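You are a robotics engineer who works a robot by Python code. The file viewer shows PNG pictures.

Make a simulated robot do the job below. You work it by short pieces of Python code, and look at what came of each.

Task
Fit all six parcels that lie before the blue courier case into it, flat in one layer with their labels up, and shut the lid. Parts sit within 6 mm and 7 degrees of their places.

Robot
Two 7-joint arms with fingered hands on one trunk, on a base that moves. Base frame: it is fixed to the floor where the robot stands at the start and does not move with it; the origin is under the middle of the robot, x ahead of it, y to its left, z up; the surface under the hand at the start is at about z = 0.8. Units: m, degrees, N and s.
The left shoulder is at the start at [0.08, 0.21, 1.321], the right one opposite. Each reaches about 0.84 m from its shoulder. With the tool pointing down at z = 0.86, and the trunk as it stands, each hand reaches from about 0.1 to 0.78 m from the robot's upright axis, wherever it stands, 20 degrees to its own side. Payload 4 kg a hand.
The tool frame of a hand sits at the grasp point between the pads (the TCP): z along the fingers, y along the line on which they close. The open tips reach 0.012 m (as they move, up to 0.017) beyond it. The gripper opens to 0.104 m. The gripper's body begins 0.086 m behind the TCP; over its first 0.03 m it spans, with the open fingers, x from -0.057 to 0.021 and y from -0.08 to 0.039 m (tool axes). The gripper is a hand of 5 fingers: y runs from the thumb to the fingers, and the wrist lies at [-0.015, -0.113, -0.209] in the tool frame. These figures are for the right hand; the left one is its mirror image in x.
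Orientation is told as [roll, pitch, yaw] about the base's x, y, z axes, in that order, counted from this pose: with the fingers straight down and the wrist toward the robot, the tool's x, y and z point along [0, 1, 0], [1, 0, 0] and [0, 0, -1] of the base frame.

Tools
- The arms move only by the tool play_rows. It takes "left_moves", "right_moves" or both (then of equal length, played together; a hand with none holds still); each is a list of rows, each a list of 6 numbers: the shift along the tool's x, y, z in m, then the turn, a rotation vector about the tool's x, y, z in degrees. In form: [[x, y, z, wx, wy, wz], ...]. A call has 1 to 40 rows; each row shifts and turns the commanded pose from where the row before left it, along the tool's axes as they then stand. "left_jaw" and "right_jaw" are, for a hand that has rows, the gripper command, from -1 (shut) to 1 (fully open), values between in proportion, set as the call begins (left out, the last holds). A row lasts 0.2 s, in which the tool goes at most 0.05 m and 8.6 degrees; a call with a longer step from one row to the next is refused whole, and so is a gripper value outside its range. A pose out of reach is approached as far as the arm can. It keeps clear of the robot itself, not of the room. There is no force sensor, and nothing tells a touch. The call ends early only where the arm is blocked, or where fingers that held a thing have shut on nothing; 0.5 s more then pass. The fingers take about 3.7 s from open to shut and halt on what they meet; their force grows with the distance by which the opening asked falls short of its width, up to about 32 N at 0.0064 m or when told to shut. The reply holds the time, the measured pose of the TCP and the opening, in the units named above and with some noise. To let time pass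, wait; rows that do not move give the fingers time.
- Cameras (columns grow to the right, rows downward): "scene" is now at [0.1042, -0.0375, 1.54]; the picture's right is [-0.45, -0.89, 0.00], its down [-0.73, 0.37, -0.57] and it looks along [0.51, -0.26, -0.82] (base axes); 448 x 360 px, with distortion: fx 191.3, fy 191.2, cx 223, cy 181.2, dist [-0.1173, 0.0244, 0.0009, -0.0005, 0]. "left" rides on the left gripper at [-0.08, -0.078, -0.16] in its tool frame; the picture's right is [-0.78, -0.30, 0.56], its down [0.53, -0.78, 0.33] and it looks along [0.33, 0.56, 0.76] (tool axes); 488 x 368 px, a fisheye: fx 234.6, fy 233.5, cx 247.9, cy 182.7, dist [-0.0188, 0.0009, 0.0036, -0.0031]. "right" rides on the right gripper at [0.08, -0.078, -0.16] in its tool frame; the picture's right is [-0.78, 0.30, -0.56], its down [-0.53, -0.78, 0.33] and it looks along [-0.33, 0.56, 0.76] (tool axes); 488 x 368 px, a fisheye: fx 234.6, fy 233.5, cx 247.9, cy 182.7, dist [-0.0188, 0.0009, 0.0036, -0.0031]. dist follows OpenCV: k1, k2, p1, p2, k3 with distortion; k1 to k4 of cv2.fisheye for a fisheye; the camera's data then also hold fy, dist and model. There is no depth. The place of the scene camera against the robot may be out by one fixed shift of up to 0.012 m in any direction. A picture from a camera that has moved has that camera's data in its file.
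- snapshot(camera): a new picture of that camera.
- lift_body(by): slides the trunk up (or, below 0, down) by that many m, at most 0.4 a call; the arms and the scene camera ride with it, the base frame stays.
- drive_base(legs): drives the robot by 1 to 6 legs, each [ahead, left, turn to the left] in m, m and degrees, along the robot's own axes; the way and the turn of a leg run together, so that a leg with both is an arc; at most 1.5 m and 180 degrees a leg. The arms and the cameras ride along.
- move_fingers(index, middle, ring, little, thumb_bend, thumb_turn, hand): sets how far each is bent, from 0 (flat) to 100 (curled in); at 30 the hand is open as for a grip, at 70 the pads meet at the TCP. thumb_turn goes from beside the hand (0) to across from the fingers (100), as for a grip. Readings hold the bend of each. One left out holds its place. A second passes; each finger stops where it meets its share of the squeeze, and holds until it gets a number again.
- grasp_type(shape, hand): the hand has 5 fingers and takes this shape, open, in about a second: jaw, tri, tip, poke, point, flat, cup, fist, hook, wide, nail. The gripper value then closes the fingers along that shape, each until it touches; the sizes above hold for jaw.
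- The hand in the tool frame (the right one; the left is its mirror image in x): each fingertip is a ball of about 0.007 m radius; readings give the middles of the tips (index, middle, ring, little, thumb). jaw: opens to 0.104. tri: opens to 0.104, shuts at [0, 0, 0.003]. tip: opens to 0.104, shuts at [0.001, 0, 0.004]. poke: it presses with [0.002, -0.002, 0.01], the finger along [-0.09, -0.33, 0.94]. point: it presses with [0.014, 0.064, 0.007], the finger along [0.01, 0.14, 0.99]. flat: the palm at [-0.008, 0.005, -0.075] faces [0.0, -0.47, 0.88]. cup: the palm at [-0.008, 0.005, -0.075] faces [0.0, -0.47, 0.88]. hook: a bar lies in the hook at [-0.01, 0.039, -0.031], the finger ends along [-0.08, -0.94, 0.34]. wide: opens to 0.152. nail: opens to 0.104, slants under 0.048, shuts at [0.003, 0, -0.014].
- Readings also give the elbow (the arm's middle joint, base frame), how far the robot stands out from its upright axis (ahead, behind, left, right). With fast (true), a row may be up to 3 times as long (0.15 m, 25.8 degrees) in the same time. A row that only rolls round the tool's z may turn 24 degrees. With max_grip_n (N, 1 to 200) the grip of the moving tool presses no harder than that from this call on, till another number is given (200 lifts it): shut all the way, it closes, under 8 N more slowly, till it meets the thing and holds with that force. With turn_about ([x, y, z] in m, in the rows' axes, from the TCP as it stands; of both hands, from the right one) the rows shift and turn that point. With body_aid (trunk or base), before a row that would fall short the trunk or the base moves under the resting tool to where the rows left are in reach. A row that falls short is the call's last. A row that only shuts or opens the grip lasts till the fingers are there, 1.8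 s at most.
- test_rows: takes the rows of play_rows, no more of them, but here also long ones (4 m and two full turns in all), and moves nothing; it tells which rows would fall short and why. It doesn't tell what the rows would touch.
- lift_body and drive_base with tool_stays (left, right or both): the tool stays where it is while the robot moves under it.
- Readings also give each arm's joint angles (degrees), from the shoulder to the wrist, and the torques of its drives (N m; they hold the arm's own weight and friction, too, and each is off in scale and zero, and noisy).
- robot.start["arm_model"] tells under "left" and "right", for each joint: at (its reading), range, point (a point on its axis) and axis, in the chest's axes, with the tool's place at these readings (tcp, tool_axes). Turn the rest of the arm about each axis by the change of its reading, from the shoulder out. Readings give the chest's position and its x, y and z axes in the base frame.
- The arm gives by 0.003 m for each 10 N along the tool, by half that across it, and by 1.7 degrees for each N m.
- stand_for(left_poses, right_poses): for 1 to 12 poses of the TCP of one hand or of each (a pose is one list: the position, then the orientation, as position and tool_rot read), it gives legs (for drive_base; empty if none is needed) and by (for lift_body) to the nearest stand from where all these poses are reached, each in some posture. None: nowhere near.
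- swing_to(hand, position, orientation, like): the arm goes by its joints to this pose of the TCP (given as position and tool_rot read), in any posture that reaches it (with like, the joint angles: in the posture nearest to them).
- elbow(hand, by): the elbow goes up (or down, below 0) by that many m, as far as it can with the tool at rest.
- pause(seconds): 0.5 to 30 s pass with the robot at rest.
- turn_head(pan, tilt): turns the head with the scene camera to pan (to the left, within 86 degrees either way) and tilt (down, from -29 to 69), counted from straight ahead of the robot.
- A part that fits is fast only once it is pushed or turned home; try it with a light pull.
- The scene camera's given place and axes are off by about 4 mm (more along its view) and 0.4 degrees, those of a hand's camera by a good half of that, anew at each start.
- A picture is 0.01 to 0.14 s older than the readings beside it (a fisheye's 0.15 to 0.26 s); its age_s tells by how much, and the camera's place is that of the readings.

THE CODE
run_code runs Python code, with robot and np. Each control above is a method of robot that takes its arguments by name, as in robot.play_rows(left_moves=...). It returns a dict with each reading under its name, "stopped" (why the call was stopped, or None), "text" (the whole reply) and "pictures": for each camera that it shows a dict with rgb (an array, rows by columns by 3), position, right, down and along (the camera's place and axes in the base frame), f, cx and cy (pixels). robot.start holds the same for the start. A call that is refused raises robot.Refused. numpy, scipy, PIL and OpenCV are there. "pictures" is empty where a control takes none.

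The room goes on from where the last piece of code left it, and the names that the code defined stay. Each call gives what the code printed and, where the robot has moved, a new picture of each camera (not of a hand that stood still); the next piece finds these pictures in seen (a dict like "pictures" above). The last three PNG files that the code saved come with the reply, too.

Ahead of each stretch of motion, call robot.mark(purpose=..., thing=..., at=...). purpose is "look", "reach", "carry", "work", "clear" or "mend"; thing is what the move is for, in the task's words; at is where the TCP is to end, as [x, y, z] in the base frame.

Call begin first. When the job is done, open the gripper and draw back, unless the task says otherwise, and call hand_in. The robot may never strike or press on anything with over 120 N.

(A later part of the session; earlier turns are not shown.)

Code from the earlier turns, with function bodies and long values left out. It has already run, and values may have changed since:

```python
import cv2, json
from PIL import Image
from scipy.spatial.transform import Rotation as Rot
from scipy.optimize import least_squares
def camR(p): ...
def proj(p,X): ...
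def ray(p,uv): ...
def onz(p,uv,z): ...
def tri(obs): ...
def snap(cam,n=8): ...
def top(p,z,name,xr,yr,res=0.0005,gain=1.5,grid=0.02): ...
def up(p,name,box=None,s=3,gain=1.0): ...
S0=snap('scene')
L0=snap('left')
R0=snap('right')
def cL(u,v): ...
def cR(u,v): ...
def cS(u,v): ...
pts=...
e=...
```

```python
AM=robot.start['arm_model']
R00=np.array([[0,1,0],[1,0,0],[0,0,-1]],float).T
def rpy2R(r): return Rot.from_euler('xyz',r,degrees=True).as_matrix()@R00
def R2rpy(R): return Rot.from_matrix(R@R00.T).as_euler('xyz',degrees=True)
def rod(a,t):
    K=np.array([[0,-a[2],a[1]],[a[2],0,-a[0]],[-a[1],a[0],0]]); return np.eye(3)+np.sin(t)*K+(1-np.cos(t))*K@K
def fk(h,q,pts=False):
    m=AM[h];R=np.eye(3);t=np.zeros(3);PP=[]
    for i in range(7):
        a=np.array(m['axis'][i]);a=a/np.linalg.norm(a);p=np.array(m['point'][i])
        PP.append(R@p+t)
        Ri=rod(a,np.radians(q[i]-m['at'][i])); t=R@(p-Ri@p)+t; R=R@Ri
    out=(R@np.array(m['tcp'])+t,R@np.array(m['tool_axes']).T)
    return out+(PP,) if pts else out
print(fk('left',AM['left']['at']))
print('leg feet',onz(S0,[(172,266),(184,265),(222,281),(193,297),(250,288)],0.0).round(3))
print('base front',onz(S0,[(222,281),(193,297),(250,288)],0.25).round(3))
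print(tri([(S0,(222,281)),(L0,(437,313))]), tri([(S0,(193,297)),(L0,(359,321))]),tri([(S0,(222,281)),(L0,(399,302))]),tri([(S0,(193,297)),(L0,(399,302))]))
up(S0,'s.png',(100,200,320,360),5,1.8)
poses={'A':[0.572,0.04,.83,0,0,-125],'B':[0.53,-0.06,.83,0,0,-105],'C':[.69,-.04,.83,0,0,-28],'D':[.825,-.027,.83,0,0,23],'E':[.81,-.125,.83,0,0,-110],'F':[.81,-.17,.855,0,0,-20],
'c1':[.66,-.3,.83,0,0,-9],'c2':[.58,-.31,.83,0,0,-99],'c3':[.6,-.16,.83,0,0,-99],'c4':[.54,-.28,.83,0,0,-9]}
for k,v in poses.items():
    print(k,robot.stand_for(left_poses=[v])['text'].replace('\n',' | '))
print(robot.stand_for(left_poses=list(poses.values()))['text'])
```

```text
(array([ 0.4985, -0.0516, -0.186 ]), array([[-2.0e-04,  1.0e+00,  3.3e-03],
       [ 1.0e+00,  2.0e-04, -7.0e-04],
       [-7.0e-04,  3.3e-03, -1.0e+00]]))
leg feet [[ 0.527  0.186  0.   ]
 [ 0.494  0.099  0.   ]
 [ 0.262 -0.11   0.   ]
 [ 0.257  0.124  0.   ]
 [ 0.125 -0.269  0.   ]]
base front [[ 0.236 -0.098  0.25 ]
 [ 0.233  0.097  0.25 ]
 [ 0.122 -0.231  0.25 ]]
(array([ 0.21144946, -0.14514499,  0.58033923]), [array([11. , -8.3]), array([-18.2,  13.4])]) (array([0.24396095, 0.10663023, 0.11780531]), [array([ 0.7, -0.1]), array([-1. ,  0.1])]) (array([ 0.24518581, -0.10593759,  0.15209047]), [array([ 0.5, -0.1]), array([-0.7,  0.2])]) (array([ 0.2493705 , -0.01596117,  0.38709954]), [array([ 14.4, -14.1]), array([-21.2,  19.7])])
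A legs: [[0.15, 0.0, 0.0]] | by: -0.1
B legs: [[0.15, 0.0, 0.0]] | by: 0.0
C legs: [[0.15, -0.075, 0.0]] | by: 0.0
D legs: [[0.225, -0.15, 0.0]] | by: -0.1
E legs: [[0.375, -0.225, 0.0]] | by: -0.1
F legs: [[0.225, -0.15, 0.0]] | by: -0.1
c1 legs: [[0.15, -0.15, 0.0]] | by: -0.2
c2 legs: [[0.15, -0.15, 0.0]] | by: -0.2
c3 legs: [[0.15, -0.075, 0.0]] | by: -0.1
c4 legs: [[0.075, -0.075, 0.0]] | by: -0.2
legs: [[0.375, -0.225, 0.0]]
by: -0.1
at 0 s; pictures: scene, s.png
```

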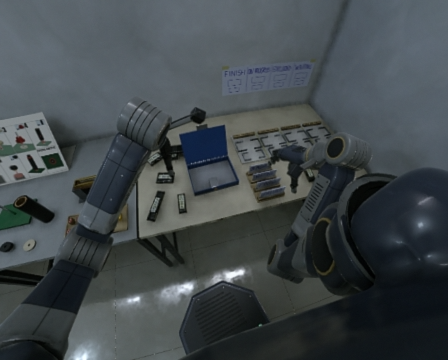

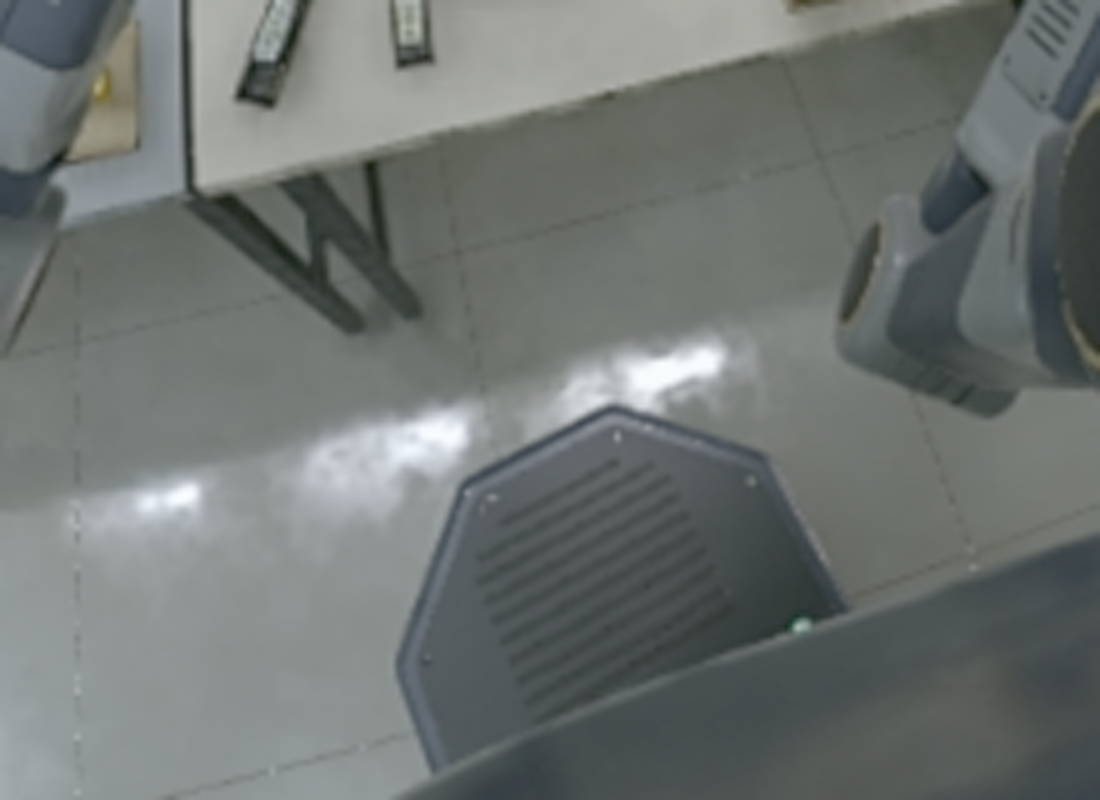

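```python
def ik(h,pos,R,stand,q0=None,margin=4):
    bx,by,hd,cz=stand
    Rb=Rot.from_euler('z',hd,degrees=True).as_matrix()
    p=Rb.T@(np.array(pos)-[bx,by,cz]);Rt=Rb.T@R
    rg=np.array(AM[h]['range']);lo=rg[:,0]+margin;hi=rg[:,1]-margin
    q0=np.clip(np.array(AM[h]['at'] if q0 is None else q0,float),lo+.1,hi-.1)
    def f(q):
        a,b=fk(h,q); return np.r_[(a-p)*100,Rot.from_matrix(b@Rt.T).as_rotvec()*30,(q-q0)*2e-4]
    s=least_squares(f,q0,bounds=(lo,hi),max_nfev=40)
    el=Rb@fk(h,s.x,True)[2][3]+[bx,by,cz]
    return s.x,np.linalg.norm(s.fun[:6]),el
import time
t=time.time()
pl={'A':[.572,.04,.83],'B':[.53,-.06,.83],'D':[.825,-.027,.83],'E':[.81,-.125,.83],'cBR':[.635,-.315,.835],'cFR':[.535,-.3,.835],'cFL':[.56,-.15,.835]}
for stand in [(0.22,-0.15,-20,1.32),(0.18,-0.2,-10,1.30)]:
    print(stand)
    for k,v in pl.items():
        s=''
        q=None
        for yaw in range(-180,91,15):
            q,e,el=ik('left',v,rpy2R([0,0,yaw]),stand,q if (q is not None and e<0.1) else None)
            s+=('%5d'%yaw if e<0.1 else '    .')
        print(k.ljust(4),s)
print(time.time()-t)
```

```text
(0.22, -0.15, -20, 1.32)
A     -180 -165 -150 -135 -120 -105  -90  -75    .  -45  -30  -15    0   15   30   45   60   75   90
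B     -180 -165 -150 -135 -120 -105  -90    .  -60  -45  -30  -15    0   15   30   45   60   75   90
D        .    .    .    .    . -105  -90  -75  -60  -45  -30  -15    0   15   30   45   60   75   90
E        .    .    .    . -120 -105  -90  -75  -60  -45  -30  -15    0   15   30   45   60   75   90
cBR   -180 -165 -150 -135 -120 -105  -90  -75  -60  -45  -30  -15    0   15   30   45   60   75   90
cFR   -180 -165 -150 -135 -120 -105  -90  -75  -60  -45  -30  -15    0   15   30   45   60   75   90
cFL   -180 -165 -150 -135 -120 -105  -90  -75  -60    .  -30  -15    0   15   30   45   60   75   90
(0.18, -0.2, -10, 1.3)
A     -180 -165 -150 -135 -120 -105  -90  -75  -60  -45  -30  -15    0   15   30   45   60   75   90
B     -180 -165 -150 -135 -120 -105  -90  -75  -60  -45    .  -15    0   15   30   45   60   75   90
D        .    .    .    .    .    .    .  -75  -60  -45  -30  -15    0   15   30   45   60   75   90
E        .    .    .    .    .    .  -90  -75  -60  -45  -30  -15    0   15   30   45   60   75    .
cBR      .    . -150 -135 -120 -105  -90  -75  -60  -45  -30  -15    0   15   30   45   60   75   90
cFR   -180 -165 -150 -135 -120 -105  -90  -75  -60  -45  -30  -15    0   15   30   45   60   75   90
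cFL   -180 -165 -150 -135 -120 -105  -90  -75  -60  -45  -30  -15    0   15   30   45   60   75   90
15.474992990493774
at 0 s; pictures: none, as the robot has not moved
```

```python
robot.mark(purpose='reach',thing='parcels and courier case',at=[0.68,-0.33,1.13])
r=robot.drive_base(legs=[[0.228,-0.121,-15]])
print(r['text'])
robot.mark(purpose='look',thing='parcels',at=list(r['left_position']))
r=robot.turn_head(pan=22,tilt=62)
ST=r
S1=snap('scene');L1=snap('left');R1=snap('right')
up(S1,'s.png',None,3,1.6);up(L1,'l.png',None,2.5,1.6);up(R1,'r.png',None,2.5,1.6)
```

```text
clock: 2.5
left_position: [0.685, -0.3369, 1.1331]
left_tool_rot: [0.0, 0.1, -15.3]
left_grip_width: 0.1036
left_shape: jaw
left_bend: [30.0, 30.0, 30.0, 30.0, 30.0, 97.0]
left_fingertips: [[-0.0064, 0.0579, 0.0032], [0.0108, 0.0587, 0.0036], [0.0277, 0.0599, 0.0003], [0.0429, 0.0572, -0.0197], [-0.0004, -0.0586, 0.002]]
left_joint angles: [-10.4, 57.0, -42.2, 90.2, 9.3, -109.5, 51.0]
left_joint torques: [0.69, 12.29, 2.3, 4.34, -0.8, 0.43, -0.05]
left_elbow: [0.5741, -0.0625, 1.1442]
right_position: [0.4447, -0.5879, 1.0622]
right_tool_rot: [0.2, 0.0, -15.4]
right_grip_width: 0.1036
right_shape: jaw
right_bend: [30.0, 30.0, 30.0, 30.0, 30.0, 97.0]
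right_fingertips: [[0.0061, 0.0579, 0.0026], [-0.0114, 0.0588, 0.0034], [-0.0283, 0.0586, -0.0002], [-0.0429, 0.057, -0.0193], [0.0, -0.0594, 0.0018]]
right_joint angles: [34.5, 13.4, 15.6, 129.0, 26.6, -114.3, -33.3]
right_joint torques: [0.59, 6.2, 0.18, 5.25, 0.41, 0.54, -0.01]
right_elbow: [0.2741, -0.411, 1.0284]
trunk travel left (down, up): [-0.696, 0.144]
robot x, y, heading: [0.211, -0.152, -15.2]
stands out: [0.58, 0.27, 0.284, 0.423]
chest position: [0.216, -0.1541, 1.3194]
chest axes: [[0.9642, -0.2651, -0.0026], [0.2651, 0.9642, 0.0011], [0.0022, -0.0017, 1.0]]
head pan, tilt: [-27.0, 55.2]
at 4 s; pictures: scene, right, left, s.png, l.png, r.png
```

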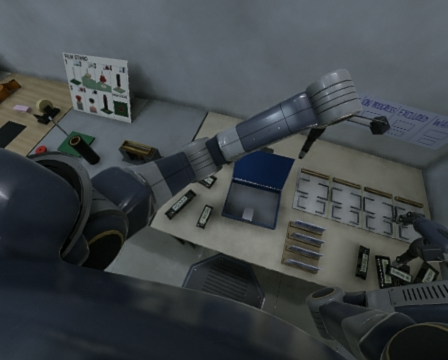

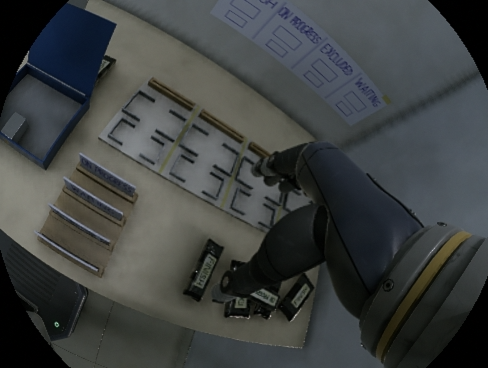

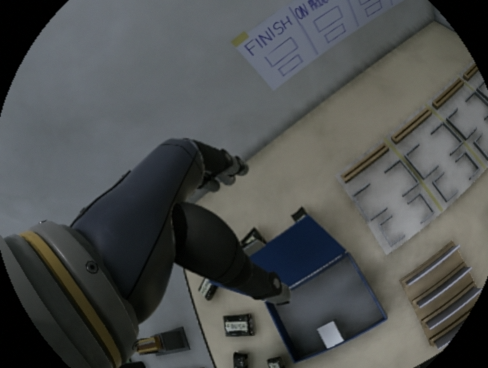

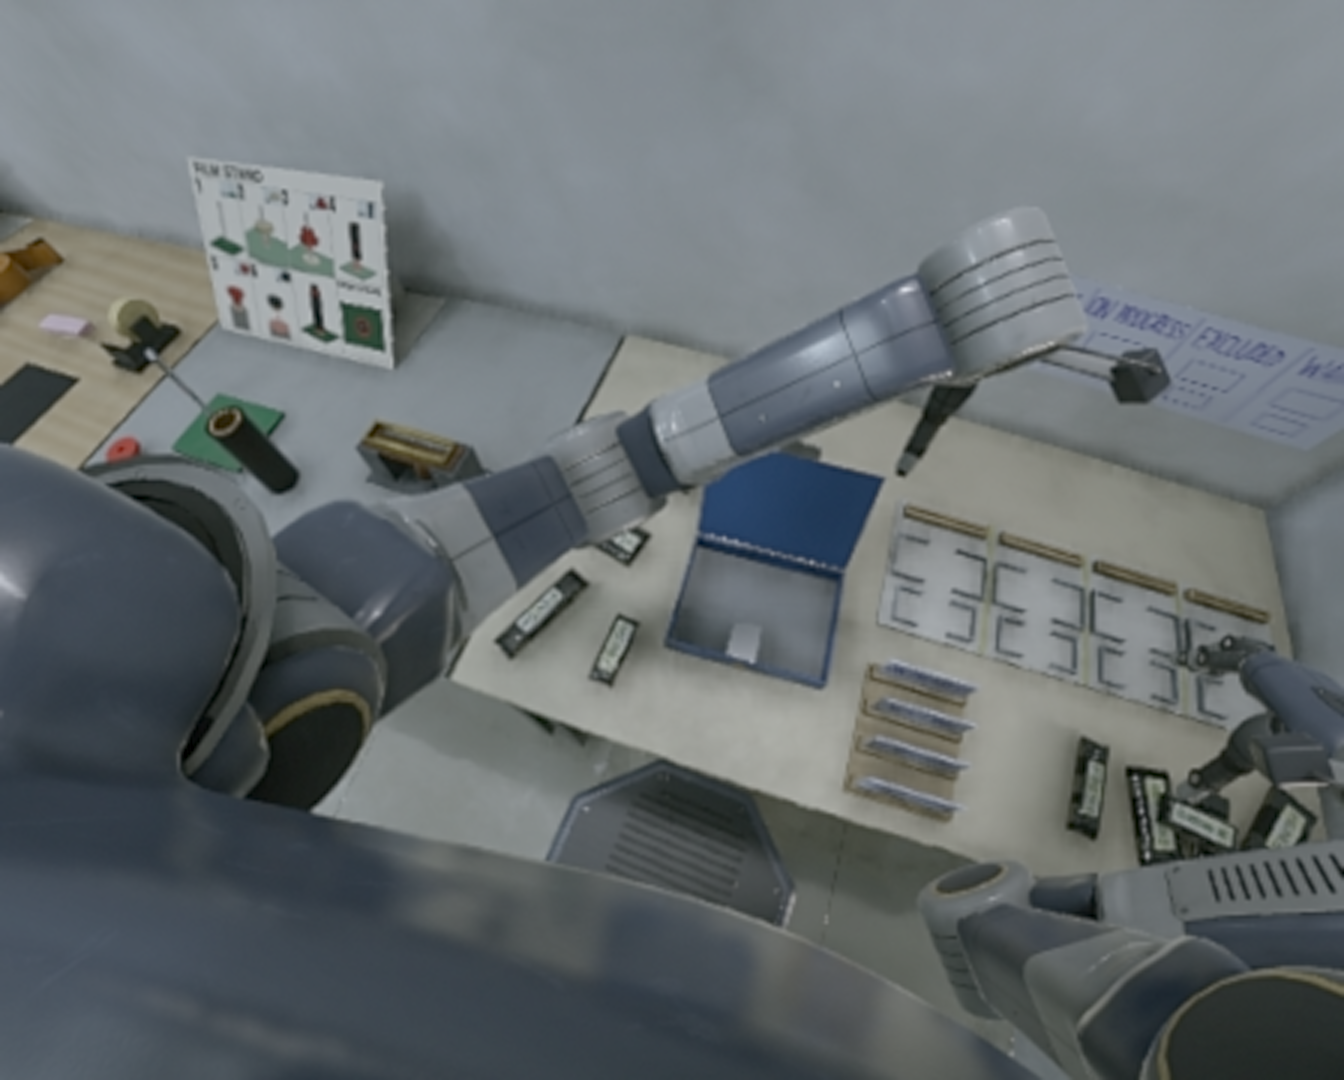

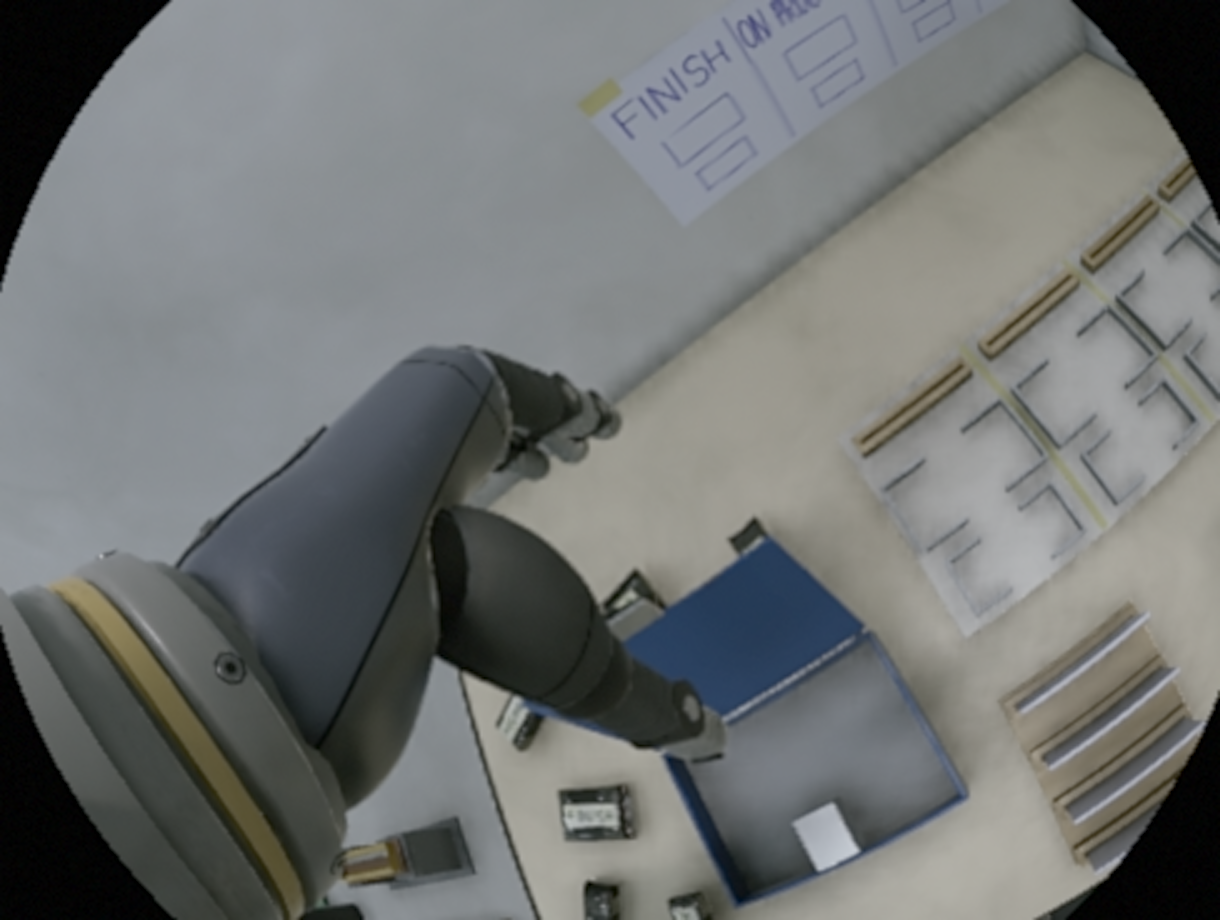

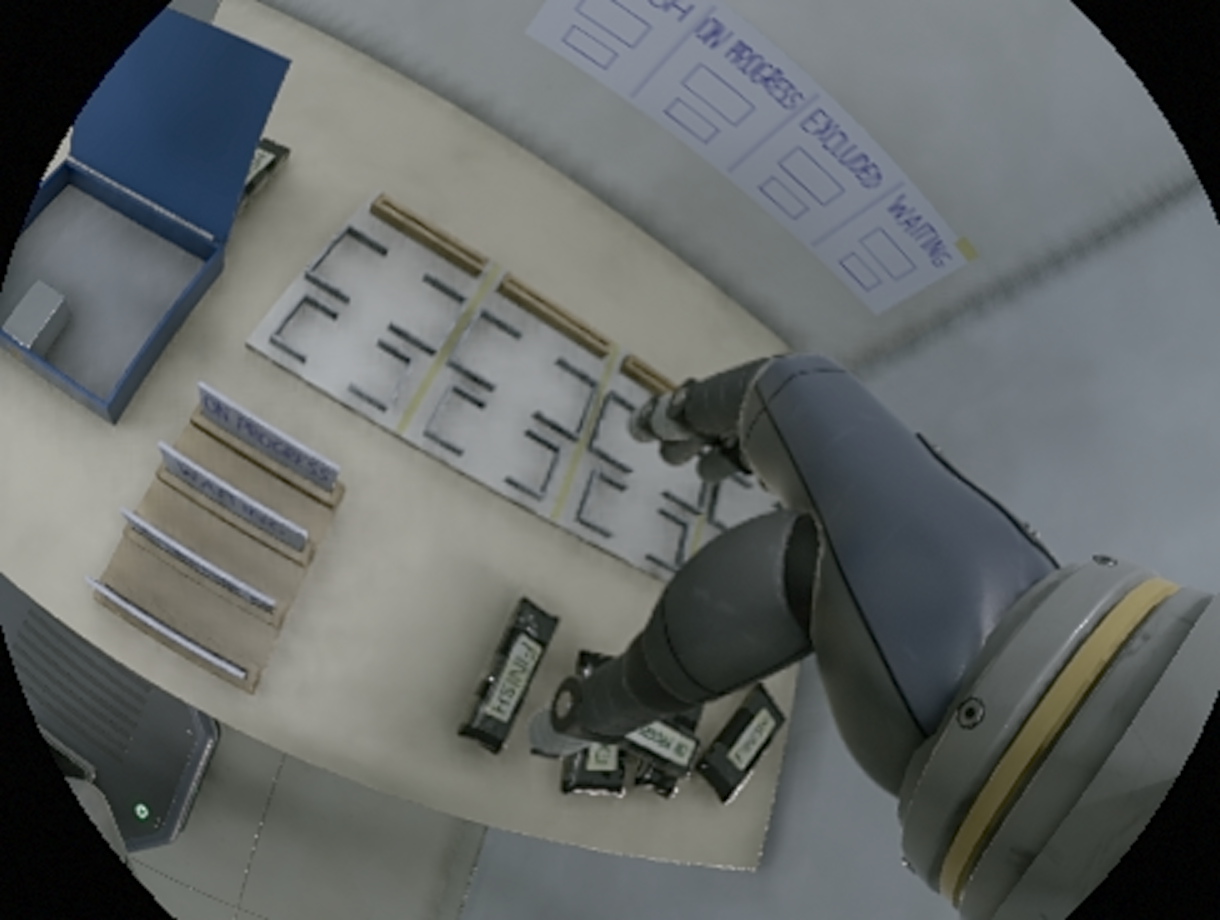

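```python
from scipy.spatial.transform import Slerp
def cur(h='left'): return np.array(ST[h+'_position'],float),rpy2R(ST[h+'_tool_rot'])
def asR(o):
    if np.ndim(o)==0: return rpy2R([0,0,o])
    return rpy2R(o) if np.ndim(o)==1 else np.array(o)
CMD={}
def mkrows(wps,h='left',start=None):
    # wps: (pos, orientation, step m per row)
    p,R=start if start is not None else CMD.get(h) or cur(h)
    rows=[];poses=[]
    for w in wps:
        p1=np.array(w[0],float);R1=asR(w[1]);st=w[2] if len(w)>2 else 0.04
        rv=Rot.from_matrix(R.T@R1).as_rotvec()
        n=int(max(1,np.ceil(np.linalg.norm(p1-p)/st-1e-6),np.ceil(np.degrees(np.linalg.norm(rv))/(w[3] if len(w)>3 else 8.0))))
        dp=(p1-p)/n;dR=Rot.from_rotvec(rv/n).as_matrix()
        for i in range(n):
            rows.append([float(a) for a in np.r_[R.T@dp,np.degrees(rv/n)]]);p=p+dp;R=R@dR;poses.append((p,R))
    return rows,poses
def brief(r,h='left'):
    print('t',r['clock'],'stopped',r['stopped'],'pos',r[h+'_position'],'rot',r[h+'_tool_rot'],'w',r[h+'_grip_width'],'\n q',r[h+'_joint angles'],'elbow',r[h+'_elbow'],'chest',r['chest position'],'\n tq',r[h+'_joint torques'],'bend',r[h+'_bend'],'\n tips',r[h+'_fingertips'])
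def test(wps,h='left'):
    rows,_=mkrows(wps,h); t=robot.test_rows(**{h+'_moves':rows})['text']; print(len(rows),'rows:',t); return t
def go(wps,h='left',jaw=None,**kw):
    global ST
    rows,poses=mkrows(wps,h)
    a={h+'_moves':rows}
    if jaw is not None: a[h+'_jaw']=float(jaw)
    r=robot.play_rows(**a,**kw); ST=r
    CMD[h]=poses[-1] if not r['stopped'] else None
    brief(r,h); print(' err mm',((np.array(r[h+'_position'])-poses[-1][0])*1000).round(1))
    return r
w=[([0.80,-0.22,1.10],-32),([0.89,-0.13,1.04],-50)]
t=test(w)
```

```text
9 rows: every row is in reach
left fingertips at the last pose, as now bent (base frame): [[0.922, -0.177, 1.037], [0.936, -0.167, 1.036], [0.949, -0.157, 1.04], [0.959, -0.145, 1.059], [0.851, -0.084, 1.038]]
at 4 s; pictures: scene
```

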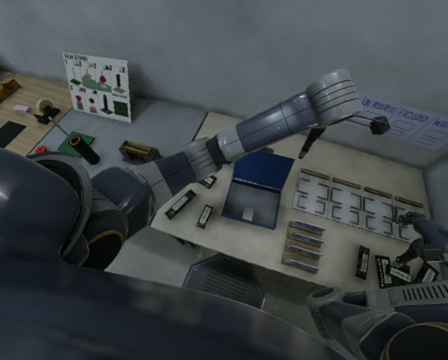

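```python
robot.mark(purpose='look',thing='parcels behind the lid',at=[0.89,-0.13,1.04])
r=go(w)
S2=snap('scene');L2=snap('left')
up(L2,'l.png',None,2.5,1.6)
top(L2,0.835,'r.png',(0.62,1.0),(-0.45,0.05),res=0.0004,gain=2)
```

```text
t 7.2 stopped None pos [0.889, -0.1299, 1.04] rot [0.1, 0.1, -50.1] w 0.1038 
 q [24.3, 53.8, -32.3, 63.7, 44.2, -77.4, -27.0] elbow [0.5763, 0.0762, 1.1271] chest [0.2164, -0.1521, 1.32] 
 tq [0.64, 14.05, 2.32, 6.0, 0.3, 0.66, -0.06] bend [30.0, 30.0, 30.0, 30.0, 30.0, 97.0] 
 tips [[-0.0064, 0.0579, 0.0032], [0.0108, 0.0587, 0.0036], [0.0277, 0.0599, 0.0003], [0.0429, 0.0572, -0.0197], [-0.0004, -0.0586, 0.002]]
 err mm [-1.   0.1  0. ]
at 7 s; pictures: scene, left, l.png, r.png
```

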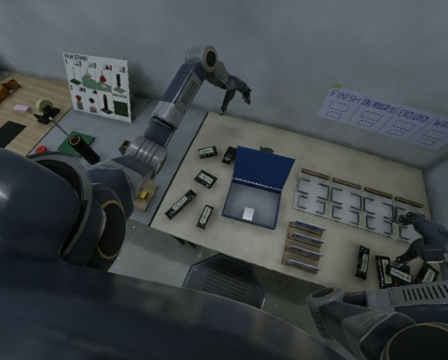

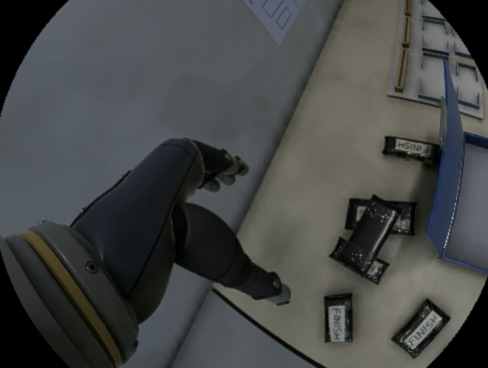

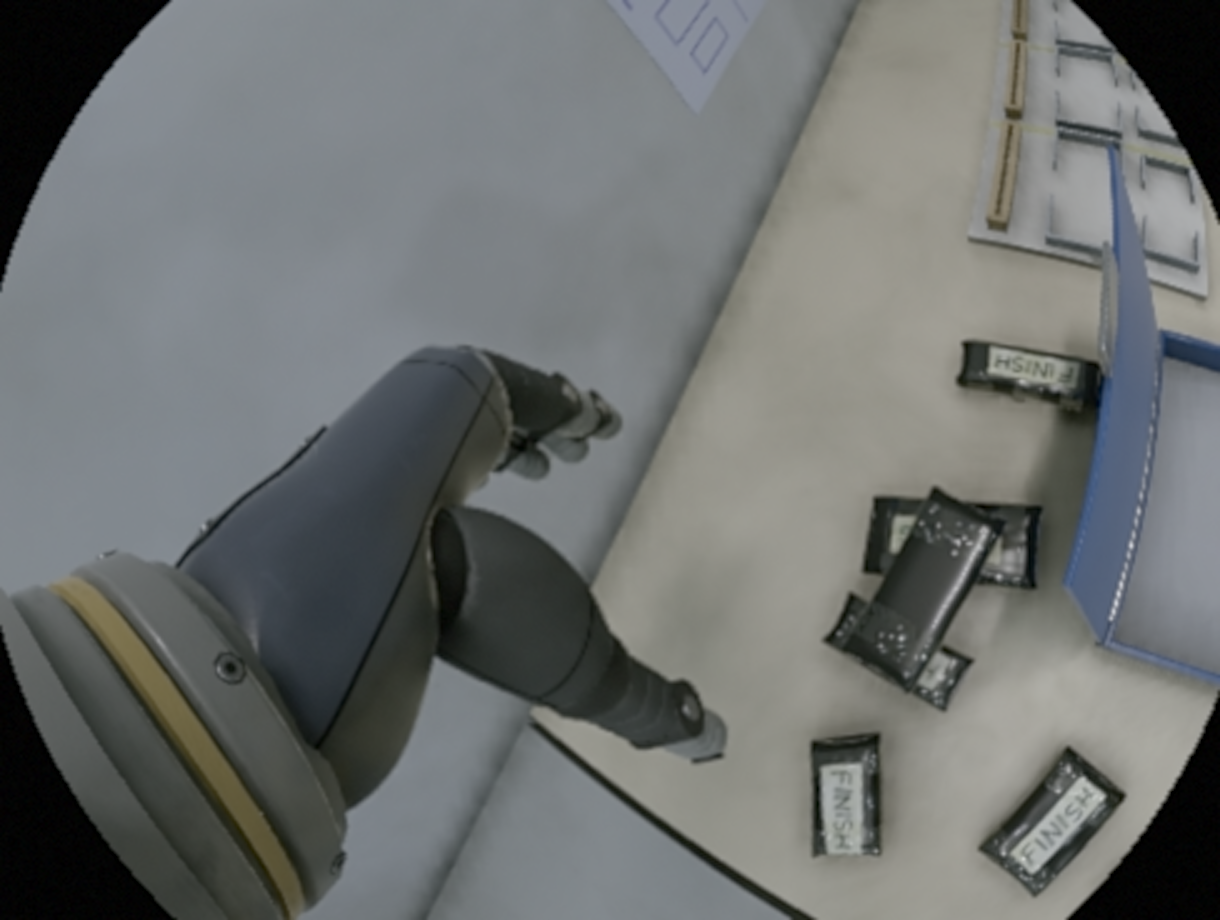

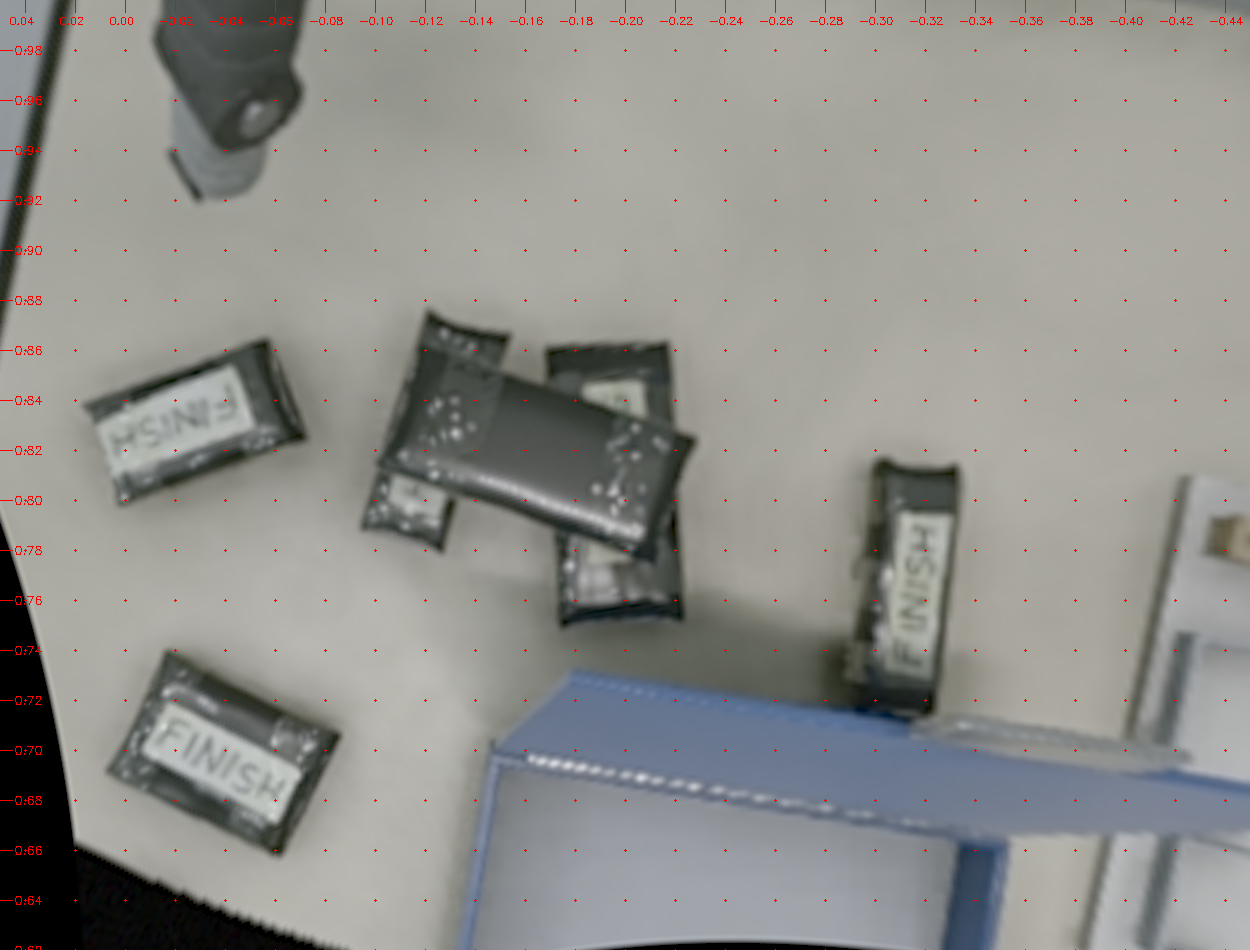

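```python
L2=snap('left',20);R1=snap('right',20);S2=snap('scene',20)
top(L2,0.835,'l.png',(0.74,0.89),(-0.24,-0.08),res=0.00015,gain=1.8,grid=0)
top(R1,0.835,'r.png',(0.28,0.62),(-1.0,-0.58),res=0.00035,gain=2)
top(S2,0.835,'s.png',(0.2,0.85),(-1.1,-0.3),res=0.0007,gain=2,grid=0.05)
```

```text
at 7 s; pictures: l.png, r.png, s.png
```

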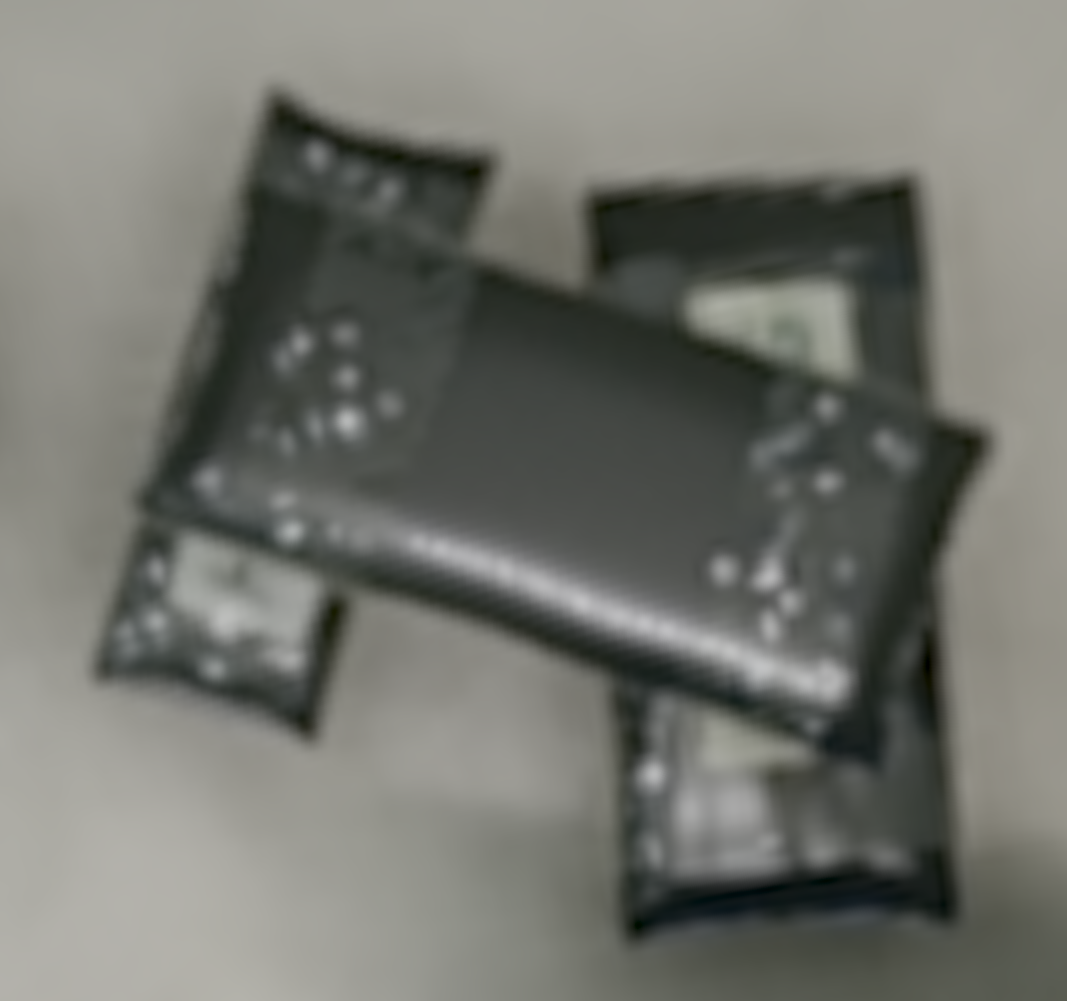

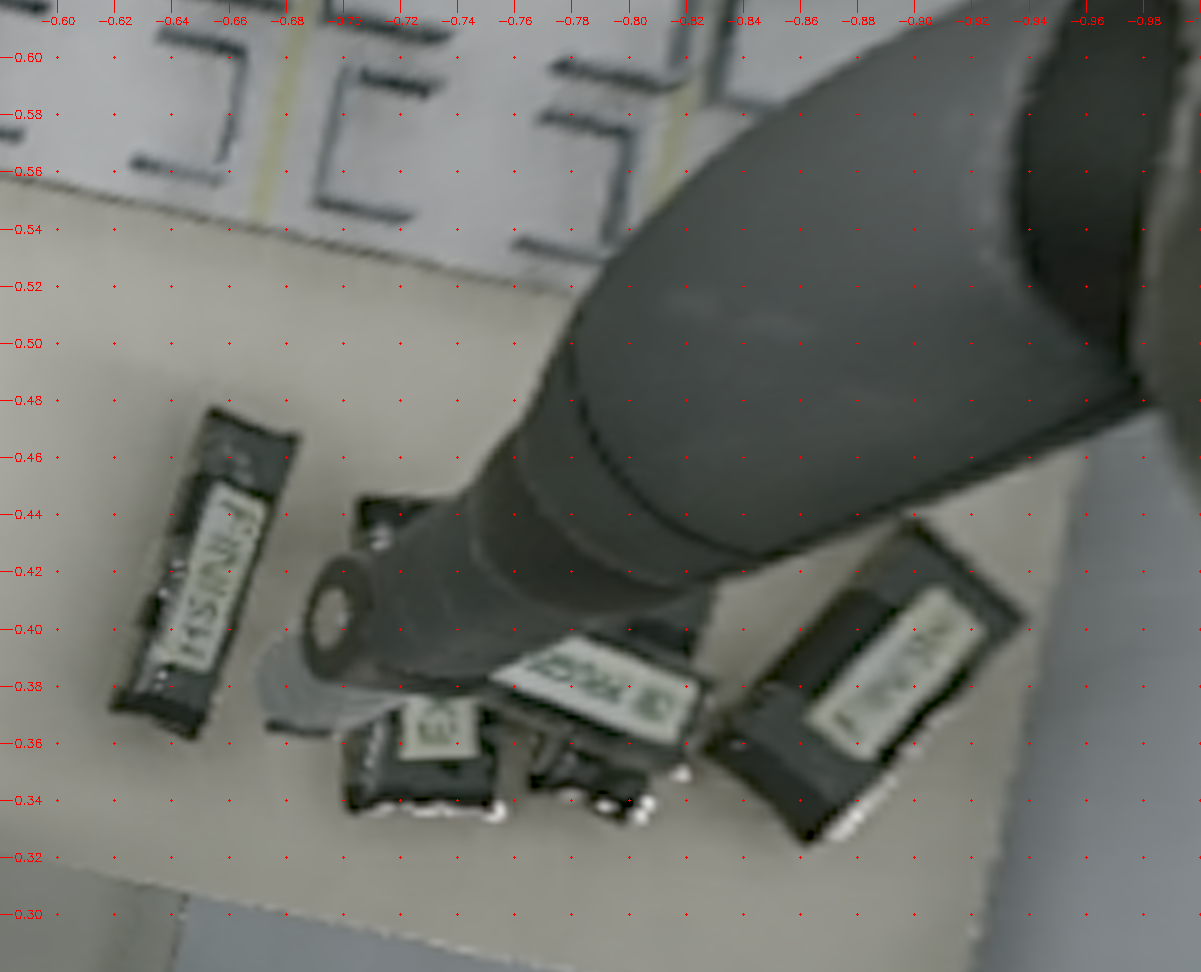

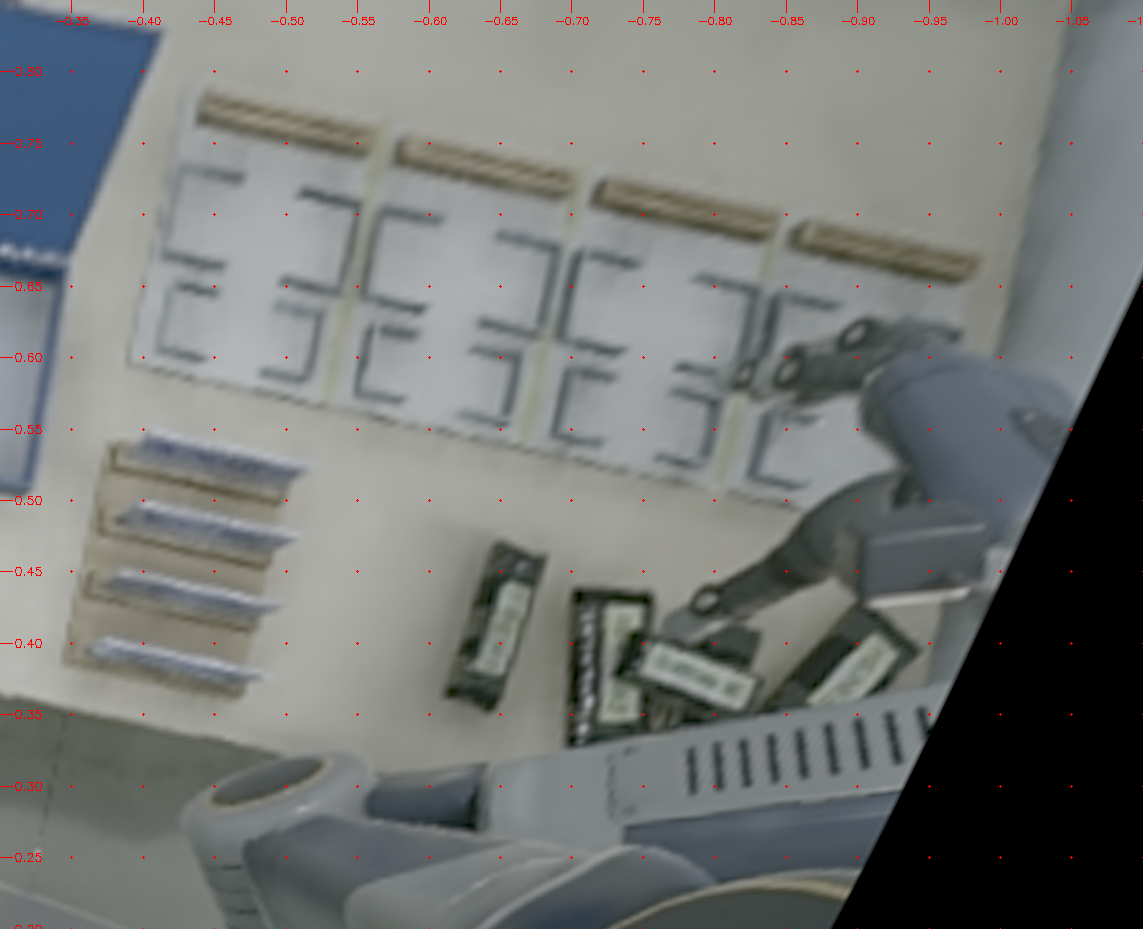

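```python
ims=[top(p,0.825,None,(0.15,1.15),(-1.1,0.25),res=0.0016,gain=2,grid=0.1) for p in (S0,S2,R0,R1,L0,L1)]
Image.fromarray(np.vstack([np.hstack(ims[0:2]),np.hstack(ims[2:4])])).save('s.png')
Image.fromarray(np.hstack(ims[4:6])).save('l.png')
up(S2,'r.png',None,3,1.6)
```

```text
at 7 s; pictures: s.png, l.png, r.png
```

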